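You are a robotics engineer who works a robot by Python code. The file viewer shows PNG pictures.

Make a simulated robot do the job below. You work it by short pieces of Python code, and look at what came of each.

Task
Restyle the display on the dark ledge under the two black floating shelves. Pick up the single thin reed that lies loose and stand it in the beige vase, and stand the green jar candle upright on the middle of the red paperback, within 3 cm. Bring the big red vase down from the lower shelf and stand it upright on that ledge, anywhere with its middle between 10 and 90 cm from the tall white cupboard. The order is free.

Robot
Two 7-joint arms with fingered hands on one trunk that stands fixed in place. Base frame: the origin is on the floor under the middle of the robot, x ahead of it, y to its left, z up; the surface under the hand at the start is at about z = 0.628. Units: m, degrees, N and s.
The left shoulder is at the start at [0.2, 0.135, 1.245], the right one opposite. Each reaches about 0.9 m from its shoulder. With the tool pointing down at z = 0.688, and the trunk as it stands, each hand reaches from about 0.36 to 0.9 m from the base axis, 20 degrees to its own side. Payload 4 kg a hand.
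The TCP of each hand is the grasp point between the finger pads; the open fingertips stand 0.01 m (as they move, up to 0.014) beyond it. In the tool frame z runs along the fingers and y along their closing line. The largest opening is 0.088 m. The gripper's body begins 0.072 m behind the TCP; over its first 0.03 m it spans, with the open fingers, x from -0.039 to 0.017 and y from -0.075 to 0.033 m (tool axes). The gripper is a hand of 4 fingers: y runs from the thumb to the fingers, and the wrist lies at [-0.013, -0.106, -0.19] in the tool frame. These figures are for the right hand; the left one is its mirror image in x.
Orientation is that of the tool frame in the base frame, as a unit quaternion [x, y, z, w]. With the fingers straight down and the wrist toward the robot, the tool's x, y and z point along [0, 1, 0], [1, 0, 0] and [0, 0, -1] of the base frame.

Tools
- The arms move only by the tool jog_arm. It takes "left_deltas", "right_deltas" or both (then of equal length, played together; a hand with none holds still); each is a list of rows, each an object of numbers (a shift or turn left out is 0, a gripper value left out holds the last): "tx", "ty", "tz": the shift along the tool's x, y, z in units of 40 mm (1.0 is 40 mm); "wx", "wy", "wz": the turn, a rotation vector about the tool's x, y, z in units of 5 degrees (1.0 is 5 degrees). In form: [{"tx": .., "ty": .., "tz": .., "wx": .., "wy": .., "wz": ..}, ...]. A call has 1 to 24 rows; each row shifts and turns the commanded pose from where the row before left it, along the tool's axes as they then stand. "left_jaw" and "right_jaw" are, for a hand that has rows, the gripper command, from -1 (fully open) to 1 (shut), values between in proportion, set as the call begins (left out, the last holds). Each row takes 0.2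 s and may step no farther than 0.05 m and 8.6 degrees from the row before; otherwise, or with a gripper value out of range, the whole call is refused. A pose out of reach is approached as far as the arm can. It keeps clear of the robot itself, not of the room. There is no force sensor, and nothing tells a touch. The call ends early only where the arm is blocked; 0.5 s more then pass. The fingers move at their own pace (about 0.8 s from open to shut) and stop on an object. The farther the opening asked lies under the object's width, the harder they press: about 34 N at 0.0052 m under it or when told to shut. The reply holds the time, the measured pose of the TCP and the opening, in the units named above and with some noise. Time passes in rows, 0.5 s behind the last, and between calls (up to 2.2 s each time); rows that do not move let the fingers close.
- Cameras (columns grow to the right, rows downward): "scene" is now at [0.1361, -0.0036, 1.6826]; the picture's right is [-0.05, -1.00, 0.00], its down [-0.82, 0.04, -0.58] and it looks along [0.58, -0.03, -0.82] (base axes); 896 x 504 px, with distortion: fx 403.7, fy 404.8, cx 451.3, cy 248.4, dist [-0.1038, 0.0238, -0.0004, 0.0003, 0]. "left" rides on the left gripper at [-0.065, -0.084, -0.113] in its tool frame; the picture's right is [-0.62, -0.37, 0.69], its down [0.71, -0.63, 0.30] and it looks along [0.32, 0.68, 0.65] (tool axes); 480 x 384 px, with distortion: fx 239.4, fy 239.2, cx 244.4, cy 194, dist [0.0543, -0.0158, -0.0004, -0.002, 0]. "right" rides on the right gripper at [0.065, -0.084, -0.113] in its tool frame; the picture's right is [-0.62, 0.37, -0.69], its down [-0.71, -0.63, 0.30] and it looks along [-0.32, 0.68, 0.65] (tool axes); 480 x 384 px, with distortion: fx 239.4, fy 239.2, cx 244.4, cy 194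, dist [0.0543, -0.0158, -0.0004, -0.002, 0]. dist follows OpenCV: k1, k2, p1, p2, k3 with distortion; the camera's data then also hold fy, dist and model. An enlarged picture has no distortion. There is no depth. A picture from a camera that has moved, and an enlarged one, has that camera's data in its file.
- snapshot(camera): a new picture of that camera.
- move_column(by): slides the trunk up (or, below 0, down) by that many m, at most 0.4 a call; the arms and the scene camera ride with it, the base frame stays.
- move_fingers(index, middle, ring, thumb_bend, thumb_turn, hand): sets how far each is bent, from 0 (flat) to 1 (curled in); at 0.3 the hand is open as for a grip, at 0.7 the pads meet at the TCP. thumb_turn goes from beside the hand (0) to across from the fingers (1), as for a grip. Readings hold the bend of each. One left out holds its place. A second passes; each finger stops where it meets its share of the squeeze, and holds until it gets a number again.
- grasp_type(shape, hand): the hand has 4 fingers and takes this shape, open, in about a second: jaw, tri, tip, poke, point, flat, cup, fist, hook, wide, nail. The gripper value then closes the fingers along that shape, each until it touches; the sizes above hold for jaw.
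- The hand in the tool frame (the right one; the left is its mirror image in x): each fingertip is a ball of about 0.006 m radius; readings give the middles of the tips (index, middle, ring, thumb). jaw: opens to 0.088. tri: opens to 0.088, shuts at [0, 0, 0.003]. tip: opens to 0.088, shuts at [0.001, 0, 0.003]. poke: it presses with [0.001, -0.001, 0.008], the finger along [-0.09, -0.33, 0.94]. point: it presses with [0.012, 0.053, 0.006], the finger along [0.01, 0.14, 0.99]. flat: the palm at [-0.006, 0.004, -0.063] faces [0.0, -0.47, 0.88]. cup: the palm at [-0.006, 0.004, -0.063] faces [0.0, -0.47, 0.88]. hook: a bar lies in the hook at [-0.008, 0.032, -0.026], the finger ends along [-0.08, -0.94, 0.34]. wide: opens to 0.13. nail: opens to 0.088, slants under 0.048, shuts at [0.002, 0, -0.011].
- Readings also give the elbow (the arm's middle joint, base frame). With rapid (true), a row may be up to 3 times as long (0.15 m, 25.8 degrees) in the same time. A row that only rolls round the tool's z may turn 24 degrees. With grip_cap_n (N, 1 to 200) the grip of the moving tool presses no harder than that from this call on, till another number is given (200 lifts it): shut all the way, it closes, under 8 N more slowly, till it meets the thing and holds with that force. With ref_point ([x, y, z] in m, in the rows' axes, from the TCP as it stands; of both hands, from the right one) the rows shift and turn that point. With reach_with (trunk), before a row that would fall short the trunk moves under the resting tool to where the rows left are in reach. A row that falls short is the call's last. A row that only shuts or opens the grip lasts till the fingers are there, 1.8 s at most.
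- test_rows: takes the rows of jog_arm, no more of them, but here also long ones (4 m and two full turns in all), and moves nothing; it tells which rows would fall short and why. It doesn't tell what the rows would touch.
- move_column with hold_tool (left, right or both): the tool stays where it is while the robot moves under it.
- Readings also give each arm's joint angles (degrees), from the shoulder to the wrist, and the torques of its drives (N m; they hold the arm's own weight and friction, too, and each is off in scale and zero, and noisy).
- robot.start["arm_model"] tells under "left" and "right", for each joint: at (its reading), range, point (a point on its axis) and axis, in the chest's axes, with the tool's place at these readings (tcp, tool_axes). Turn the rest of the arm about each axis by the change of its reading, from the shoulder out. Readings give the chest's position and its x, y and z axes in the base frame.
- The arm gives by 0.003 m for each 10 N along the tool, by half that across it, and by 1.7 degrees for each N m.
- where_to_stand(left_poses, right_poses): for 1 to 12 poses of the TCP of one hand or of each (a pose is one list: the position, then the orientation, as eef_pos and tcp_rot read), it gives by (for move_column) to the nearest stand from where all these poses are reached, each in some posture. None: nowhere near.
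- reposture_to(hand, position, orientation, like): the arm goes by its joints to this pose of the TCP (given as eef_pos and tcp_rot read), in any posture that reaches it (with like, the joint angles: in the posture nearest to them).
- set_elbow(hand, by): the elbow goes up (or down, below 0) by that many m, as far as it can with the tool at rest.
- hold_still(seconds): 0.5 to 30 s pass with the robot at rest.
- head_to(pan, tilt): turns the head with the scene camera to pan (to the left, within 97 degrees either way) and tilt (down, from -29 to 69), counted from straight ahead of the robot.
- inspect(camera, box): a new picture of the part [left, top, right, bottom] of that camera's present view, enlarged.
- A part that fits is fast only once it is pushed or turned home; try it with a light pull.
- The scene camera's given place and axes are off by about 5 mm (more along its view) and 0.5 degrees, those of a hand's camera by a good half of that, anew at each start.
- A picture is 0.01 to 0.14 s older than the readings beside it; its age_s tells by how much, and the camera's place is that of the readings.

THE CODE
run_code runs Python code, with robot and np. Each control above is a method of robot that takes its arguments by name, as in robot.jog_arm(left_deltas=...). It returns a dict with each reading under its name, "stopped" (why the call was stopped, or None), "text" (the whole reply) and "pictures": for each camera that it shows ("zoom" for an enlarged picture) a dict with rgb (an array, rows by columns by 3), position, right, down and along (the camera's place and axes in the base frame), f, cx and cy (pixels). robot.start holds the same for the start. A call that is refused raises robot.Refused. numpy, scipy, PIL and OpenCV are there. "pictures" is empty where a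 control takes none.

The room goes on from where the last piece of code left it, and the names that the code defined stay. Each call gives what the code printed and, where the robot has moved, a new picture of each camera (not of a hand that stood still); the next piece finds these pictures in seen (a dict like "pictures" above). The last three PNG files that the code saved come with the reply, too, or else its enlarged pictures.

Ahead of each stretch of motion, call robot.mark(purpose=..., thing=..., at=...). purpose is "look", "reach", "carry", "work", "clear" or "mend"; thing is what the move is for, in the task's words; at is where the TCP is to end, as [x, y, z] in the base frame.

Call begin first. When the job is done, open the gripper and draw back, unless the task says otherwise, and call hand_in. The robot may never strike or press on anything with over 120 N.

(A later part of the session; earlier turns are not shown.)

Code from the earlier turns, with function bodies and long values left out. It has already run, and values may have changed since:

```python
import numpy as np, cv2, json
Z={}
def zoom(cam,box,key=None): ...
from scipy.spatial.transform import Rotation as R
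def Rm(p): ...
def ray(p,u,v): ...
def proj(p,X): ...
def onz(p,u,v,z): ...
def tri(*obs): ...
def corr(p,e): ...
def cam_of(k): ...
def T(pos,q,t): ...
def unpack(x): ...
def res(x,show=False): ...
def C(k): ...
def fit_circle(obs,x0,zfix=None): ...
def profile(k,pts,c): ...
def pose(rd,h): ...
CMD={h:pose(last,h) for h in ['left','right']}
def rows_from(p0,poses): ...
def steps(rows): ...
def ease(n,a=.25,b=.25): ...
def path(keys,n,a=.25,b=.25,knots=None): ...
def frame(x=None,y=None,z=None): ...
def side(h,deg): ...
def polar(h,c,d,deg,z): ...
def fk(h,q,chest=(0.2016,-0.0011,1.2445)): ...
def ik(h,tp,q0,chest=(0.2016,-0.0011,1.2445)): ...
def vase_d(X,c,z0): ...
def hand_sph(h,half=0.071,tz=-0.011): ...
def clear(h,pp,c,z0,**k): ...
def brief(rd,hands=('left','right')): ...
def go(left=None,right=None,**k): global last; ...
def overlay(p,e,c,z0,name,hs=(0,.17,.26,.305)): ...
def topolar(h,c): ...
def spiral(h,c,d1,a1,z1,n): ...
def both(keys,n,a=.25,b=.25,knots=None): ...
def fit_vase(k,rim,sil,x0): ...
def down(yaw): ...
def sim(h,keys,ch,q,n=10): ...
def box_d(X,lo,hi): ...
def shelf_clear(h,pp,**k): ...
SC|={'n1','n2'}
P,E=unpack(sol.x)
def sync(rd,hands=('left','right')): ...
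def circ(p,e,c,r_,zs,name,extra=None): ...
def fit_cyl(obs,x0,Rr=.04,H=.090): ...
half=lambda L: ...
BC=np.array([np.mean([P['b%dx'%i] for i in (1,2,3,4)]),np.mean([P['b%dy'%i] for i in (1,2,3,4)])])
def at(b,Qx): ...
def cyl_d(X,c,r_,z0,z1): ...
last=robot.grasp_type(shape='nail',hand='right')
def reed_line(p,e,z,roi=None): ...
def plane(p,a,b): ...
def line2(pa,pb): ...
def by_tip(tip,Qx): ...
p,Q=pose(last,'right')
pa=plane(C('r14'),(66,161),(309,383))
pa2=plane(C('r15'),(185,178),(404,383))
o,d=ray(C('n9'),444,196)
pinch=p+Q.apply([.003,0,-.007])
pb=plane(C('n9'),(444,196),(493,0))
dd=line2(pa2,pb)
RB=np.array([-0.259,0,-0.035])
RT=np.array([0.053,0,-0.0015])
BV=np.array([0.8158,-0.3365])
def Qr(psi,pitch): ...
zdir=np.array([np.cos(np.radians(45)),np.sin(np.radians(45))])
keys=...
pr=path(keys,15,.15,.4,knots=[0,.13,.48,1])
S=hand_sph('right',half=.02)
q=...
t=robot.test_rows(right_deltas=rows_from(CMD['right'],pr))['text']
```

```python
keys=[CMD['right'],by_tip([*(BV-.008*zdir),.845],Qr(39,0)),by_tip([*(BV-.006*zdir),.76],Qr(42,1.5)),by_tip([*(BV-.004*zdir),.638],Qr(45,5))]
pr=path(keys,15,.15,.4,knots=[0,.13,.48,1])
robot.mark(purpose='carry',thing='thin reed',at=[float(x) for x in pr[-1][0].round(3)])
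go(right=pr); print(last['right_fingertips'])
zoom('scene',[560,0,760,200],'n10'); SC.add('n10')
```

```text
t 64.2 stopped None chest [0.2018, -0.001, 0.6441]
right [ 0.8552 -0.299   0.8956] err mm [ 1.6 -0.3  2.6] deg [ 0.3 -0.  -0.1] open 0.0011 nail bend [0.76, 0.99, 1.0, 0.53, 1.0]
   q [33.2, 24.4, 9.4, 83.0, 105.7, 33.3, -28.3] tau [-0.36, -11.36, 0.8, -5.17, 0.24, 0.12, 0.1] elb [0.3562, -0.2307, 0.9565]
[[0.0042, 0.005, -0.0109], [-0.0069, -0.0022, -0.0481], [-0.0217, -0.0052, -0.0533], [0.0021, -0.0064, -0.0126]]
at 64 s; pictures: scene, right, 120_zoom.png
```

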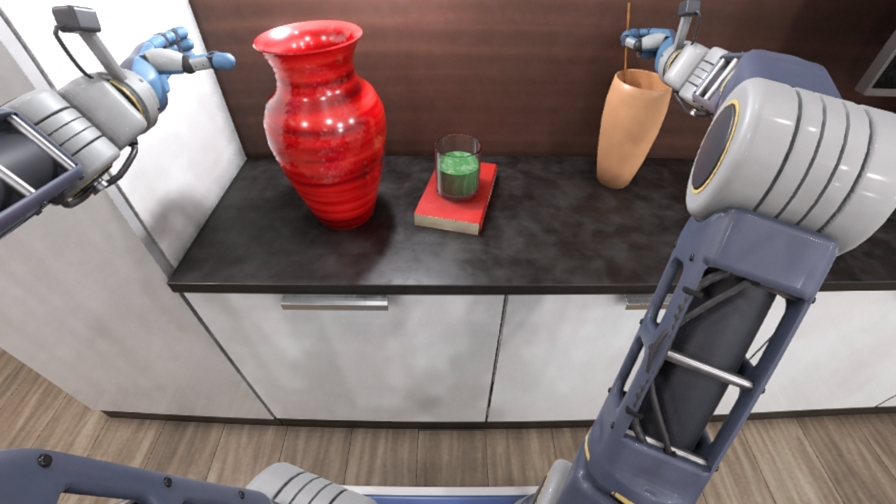

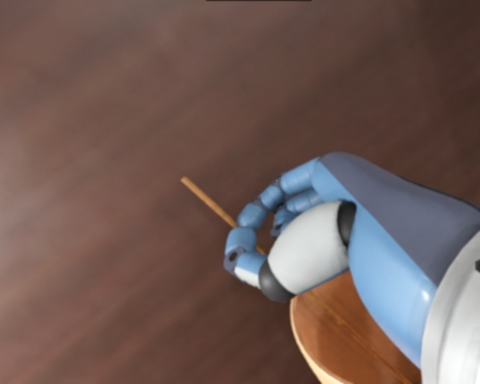

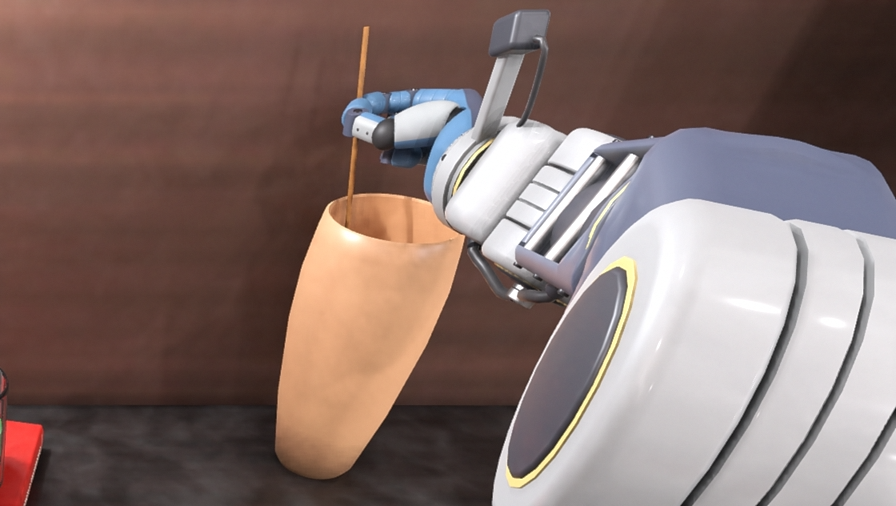

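```python
robot.mark(purpose='clear',thing='thin reed',at=[0.70,-0.43,0.95])
go(right=[CMD['right']],right_jaw=0.2); print(last['right_fingertips'])
zoom('scene',[560,0,760,200],'n11'); SC.add('n11')
```

```text
t 65.5 stopped None chest [0.2018, -0.001, 0.6441]
right [ 0.8552 -0.299   0.8956] err mm [ 1.6 -0.3  2.6] deg [ 0.3 -0.  -0.1] open 0.0355 nail bend [0.63, 0.93, 0.96, 0.43, 1.0]
   q [33.2, 24.4, 9.4, 83.0, 105.6, 33.3, -28.3] tau [-0.18, -11.37, 0.94, -5.2, 0.24, 0.17, 0.09] elb [0.3562, -0.2307, 0.9565]
[[0.0016, 0.023, -0.0116], [-0.0073, -0.0036, -0.04], [-0.0207, -0.0055, -0.0463], [0.0006, -0.0238, -0.0116]]
at 65 s; pictures: scene, right, 123_zoom.png
```

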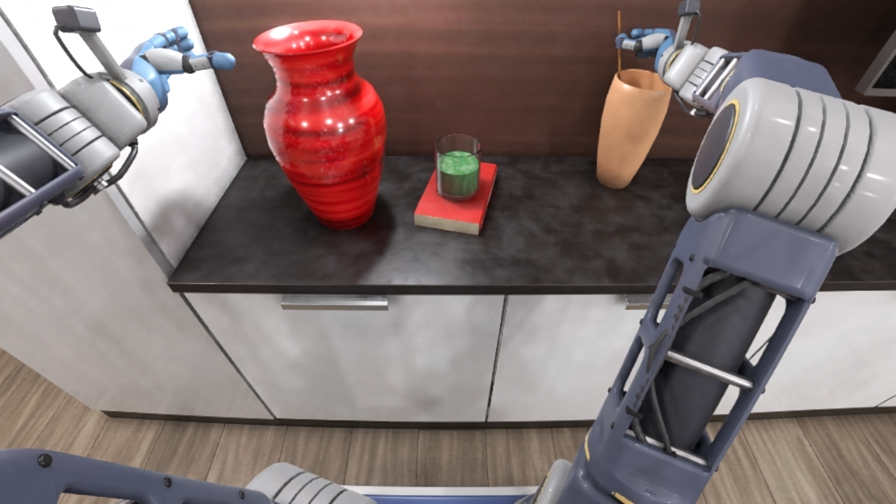

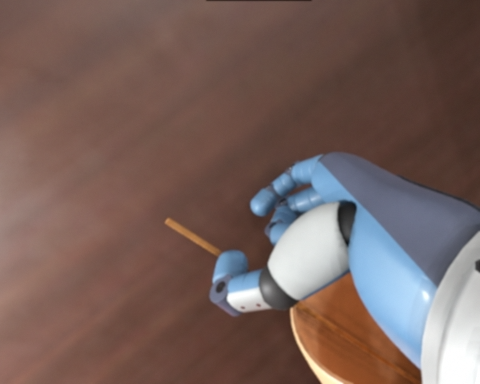

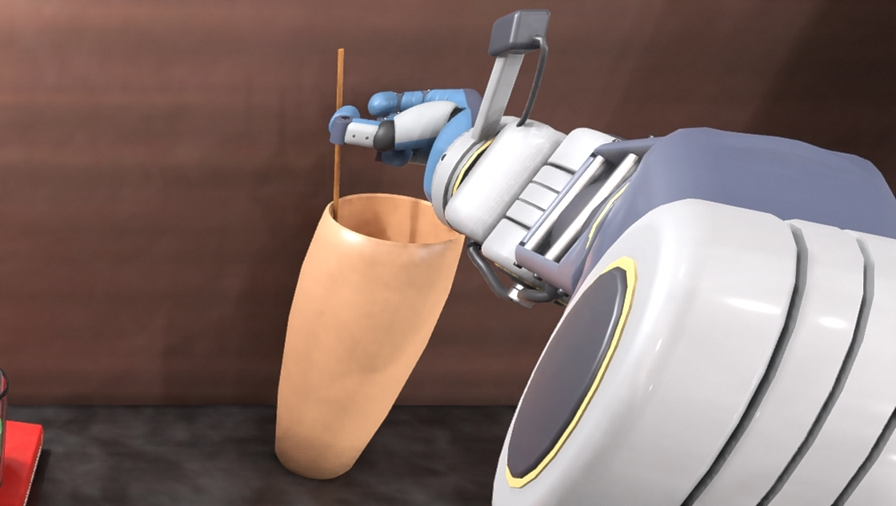

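```python
Z['r16']=seen['right']; p,Q=pose(last,'right')
top=tri((C('r16'),167,220),(C('n11'),341,49)); tp_=Q.inv().apply(top[0]-p); print(top,'tool',tp_)
dd=line2(plane(C('r16'),(167,220),(218,253)),plane(C('n11'),(341,49),(336,215))); dt=Q.inv().apply(dd); at0=tp_-dt*tp_[0]/dt[0]; print('reed at finger height (tool)',at0)
pC,QC=CMD['right']; zt=QC.apply([0,0,1])
keys=[CMD['right'],(pC-.07*zt+[0,0,.012],QC),(np.array([.69,-.42,.96]),Qr(35,12))]
pr=path(keys,11,.3,.3); S=hand_sph('right',half=.05,tz=0)
print(np.array([np.min(cyl_d(QQ.apply(S[:,:3])+pp_,BV,.05,.628,.834)-S[:,3]) for pp_,QQ in pr]).round(3))
t=robot.test_rows(right_deltas=rows_from(CMD['right'],pr))['text']; print(t)
if at0[2]>-0.008 and 'every row is in reach' in t:
    robot.mark(purpose='clear',thing='thin reed',at=[.69,-.42,.96])
    go(right=pr,right_jaw=-1)
```

```text
(array([ 0.8485, -0.2771,  0.9345]), [0.0007, 0.0007]) tool [ 0.0396 -0.0204  0.0075]
reed at finger height (tool) [ 0.     -0.0157  0.0017]
[0.019 0.026 0.039 0.047 0.056 0.068 0.085 0.105 0.125 0.139 0.146]
every row is in reach
right fingertips at the last pose, as now bent (base frame): [[0.696, -0.444, 0.963], [0.656, -0.44, 0.961], [0.646, -0.443, 0.949], [0.668, -0.406, 0.963]]
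t 68.1 stopped None chest [0.2017, -0.001, 0.6441]
right [ 0.6905 -0.4199  0.9599] err mm [ 0.5  0.1 -0.1] deg [-0.  -0.1 -0.3] open 0.0879 nail bend [0.3, 0.93, 0.95, 0.3, 0.97]
   q [46.9, 8.2, -1.4, 89.8, 85.0, 44.9, -9.4] tau [0.2, -7.68, 0.36, -5.2, 0.44, -0.03, 0.15] elb [0.2584, -0.1975, 0.9943]
at 68 s; pictures: scene, right
```

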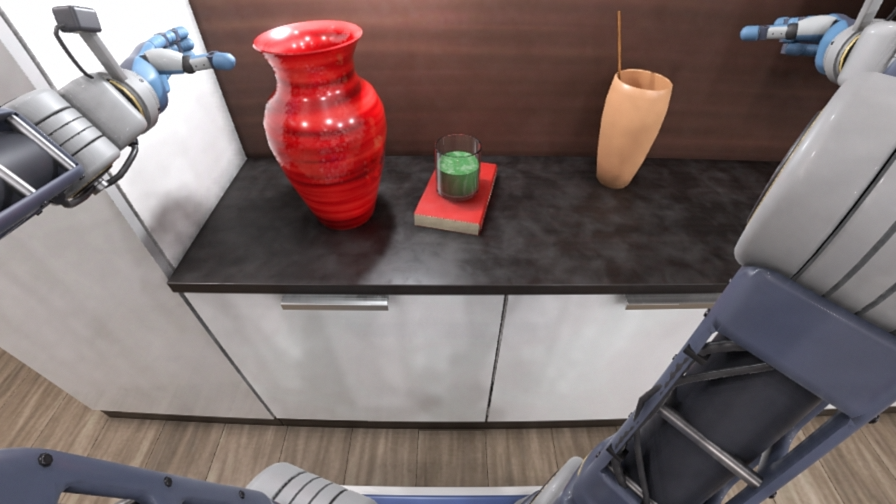

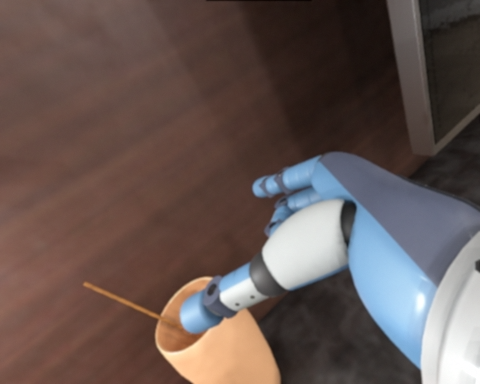

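```python
SC|={'f1','f2','f3'}
zoom('scene',[380,120,540,245],'f1'); zoom('scene',[160,10,460,300],'f2'); zoom('scene',[520,0,720,200],'f3')
circ(Z['f1'],E['scene'],BC,.04,[P['zk'],P['zk']+.09],'o1.png',np.array([[P['b%dx'%i],P['b%dy'%i],P['zk']] for i in (1,2,3,4)]))
overlay(Z['f2'],E['scene'],[.712,.186],P['zl'],'o2.png')
circ(Z['f3'],E['scene'],BV,.0475,[.8337],'o3.png')
print('vase to cupboard',P['yc']-.186)
```

```text
vase to cupboard 0.2624733555537565
at 68 s; pictures: o1.png, o2.png, o3.png
```

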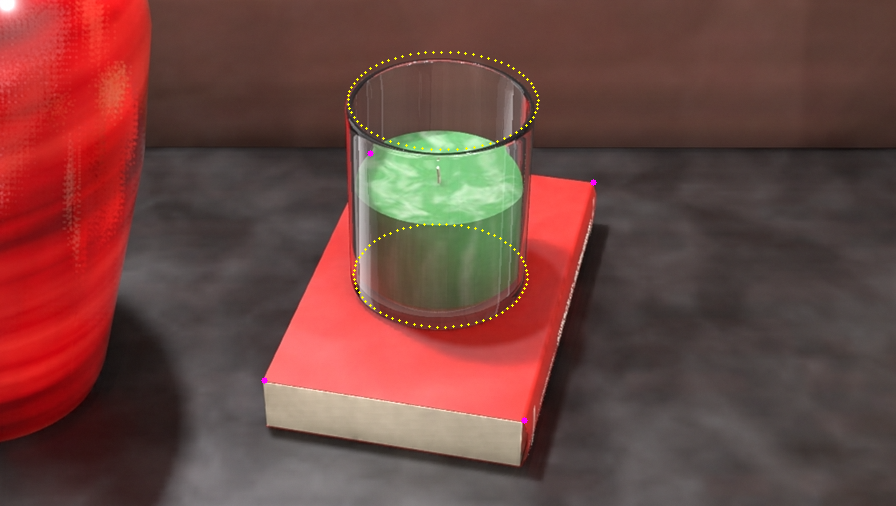

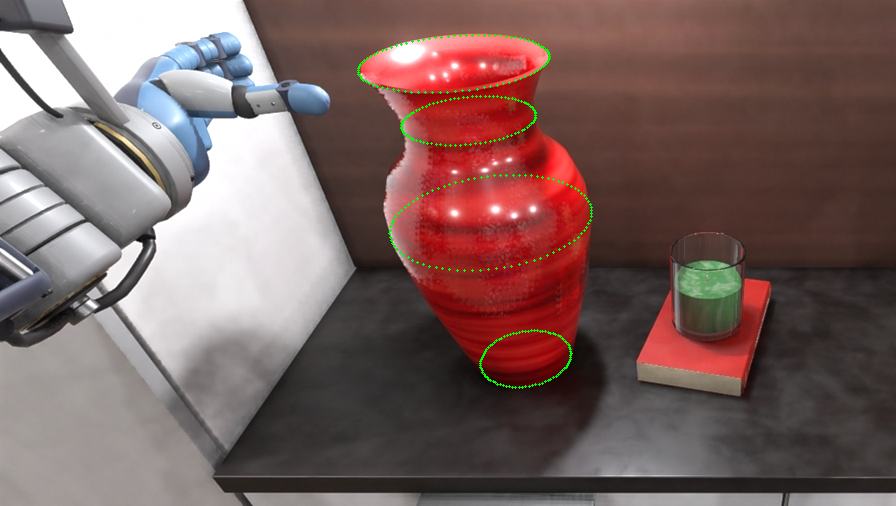

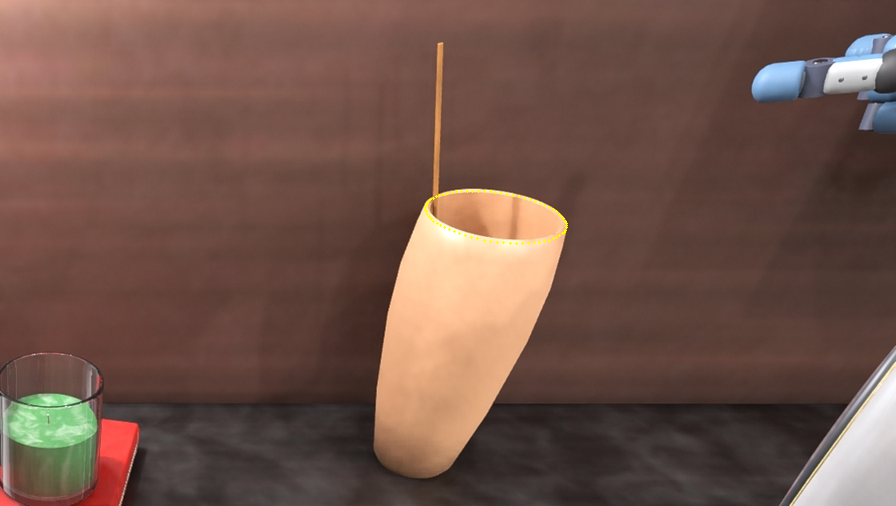

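Request:
hand_in()

```text
Handed in.
```

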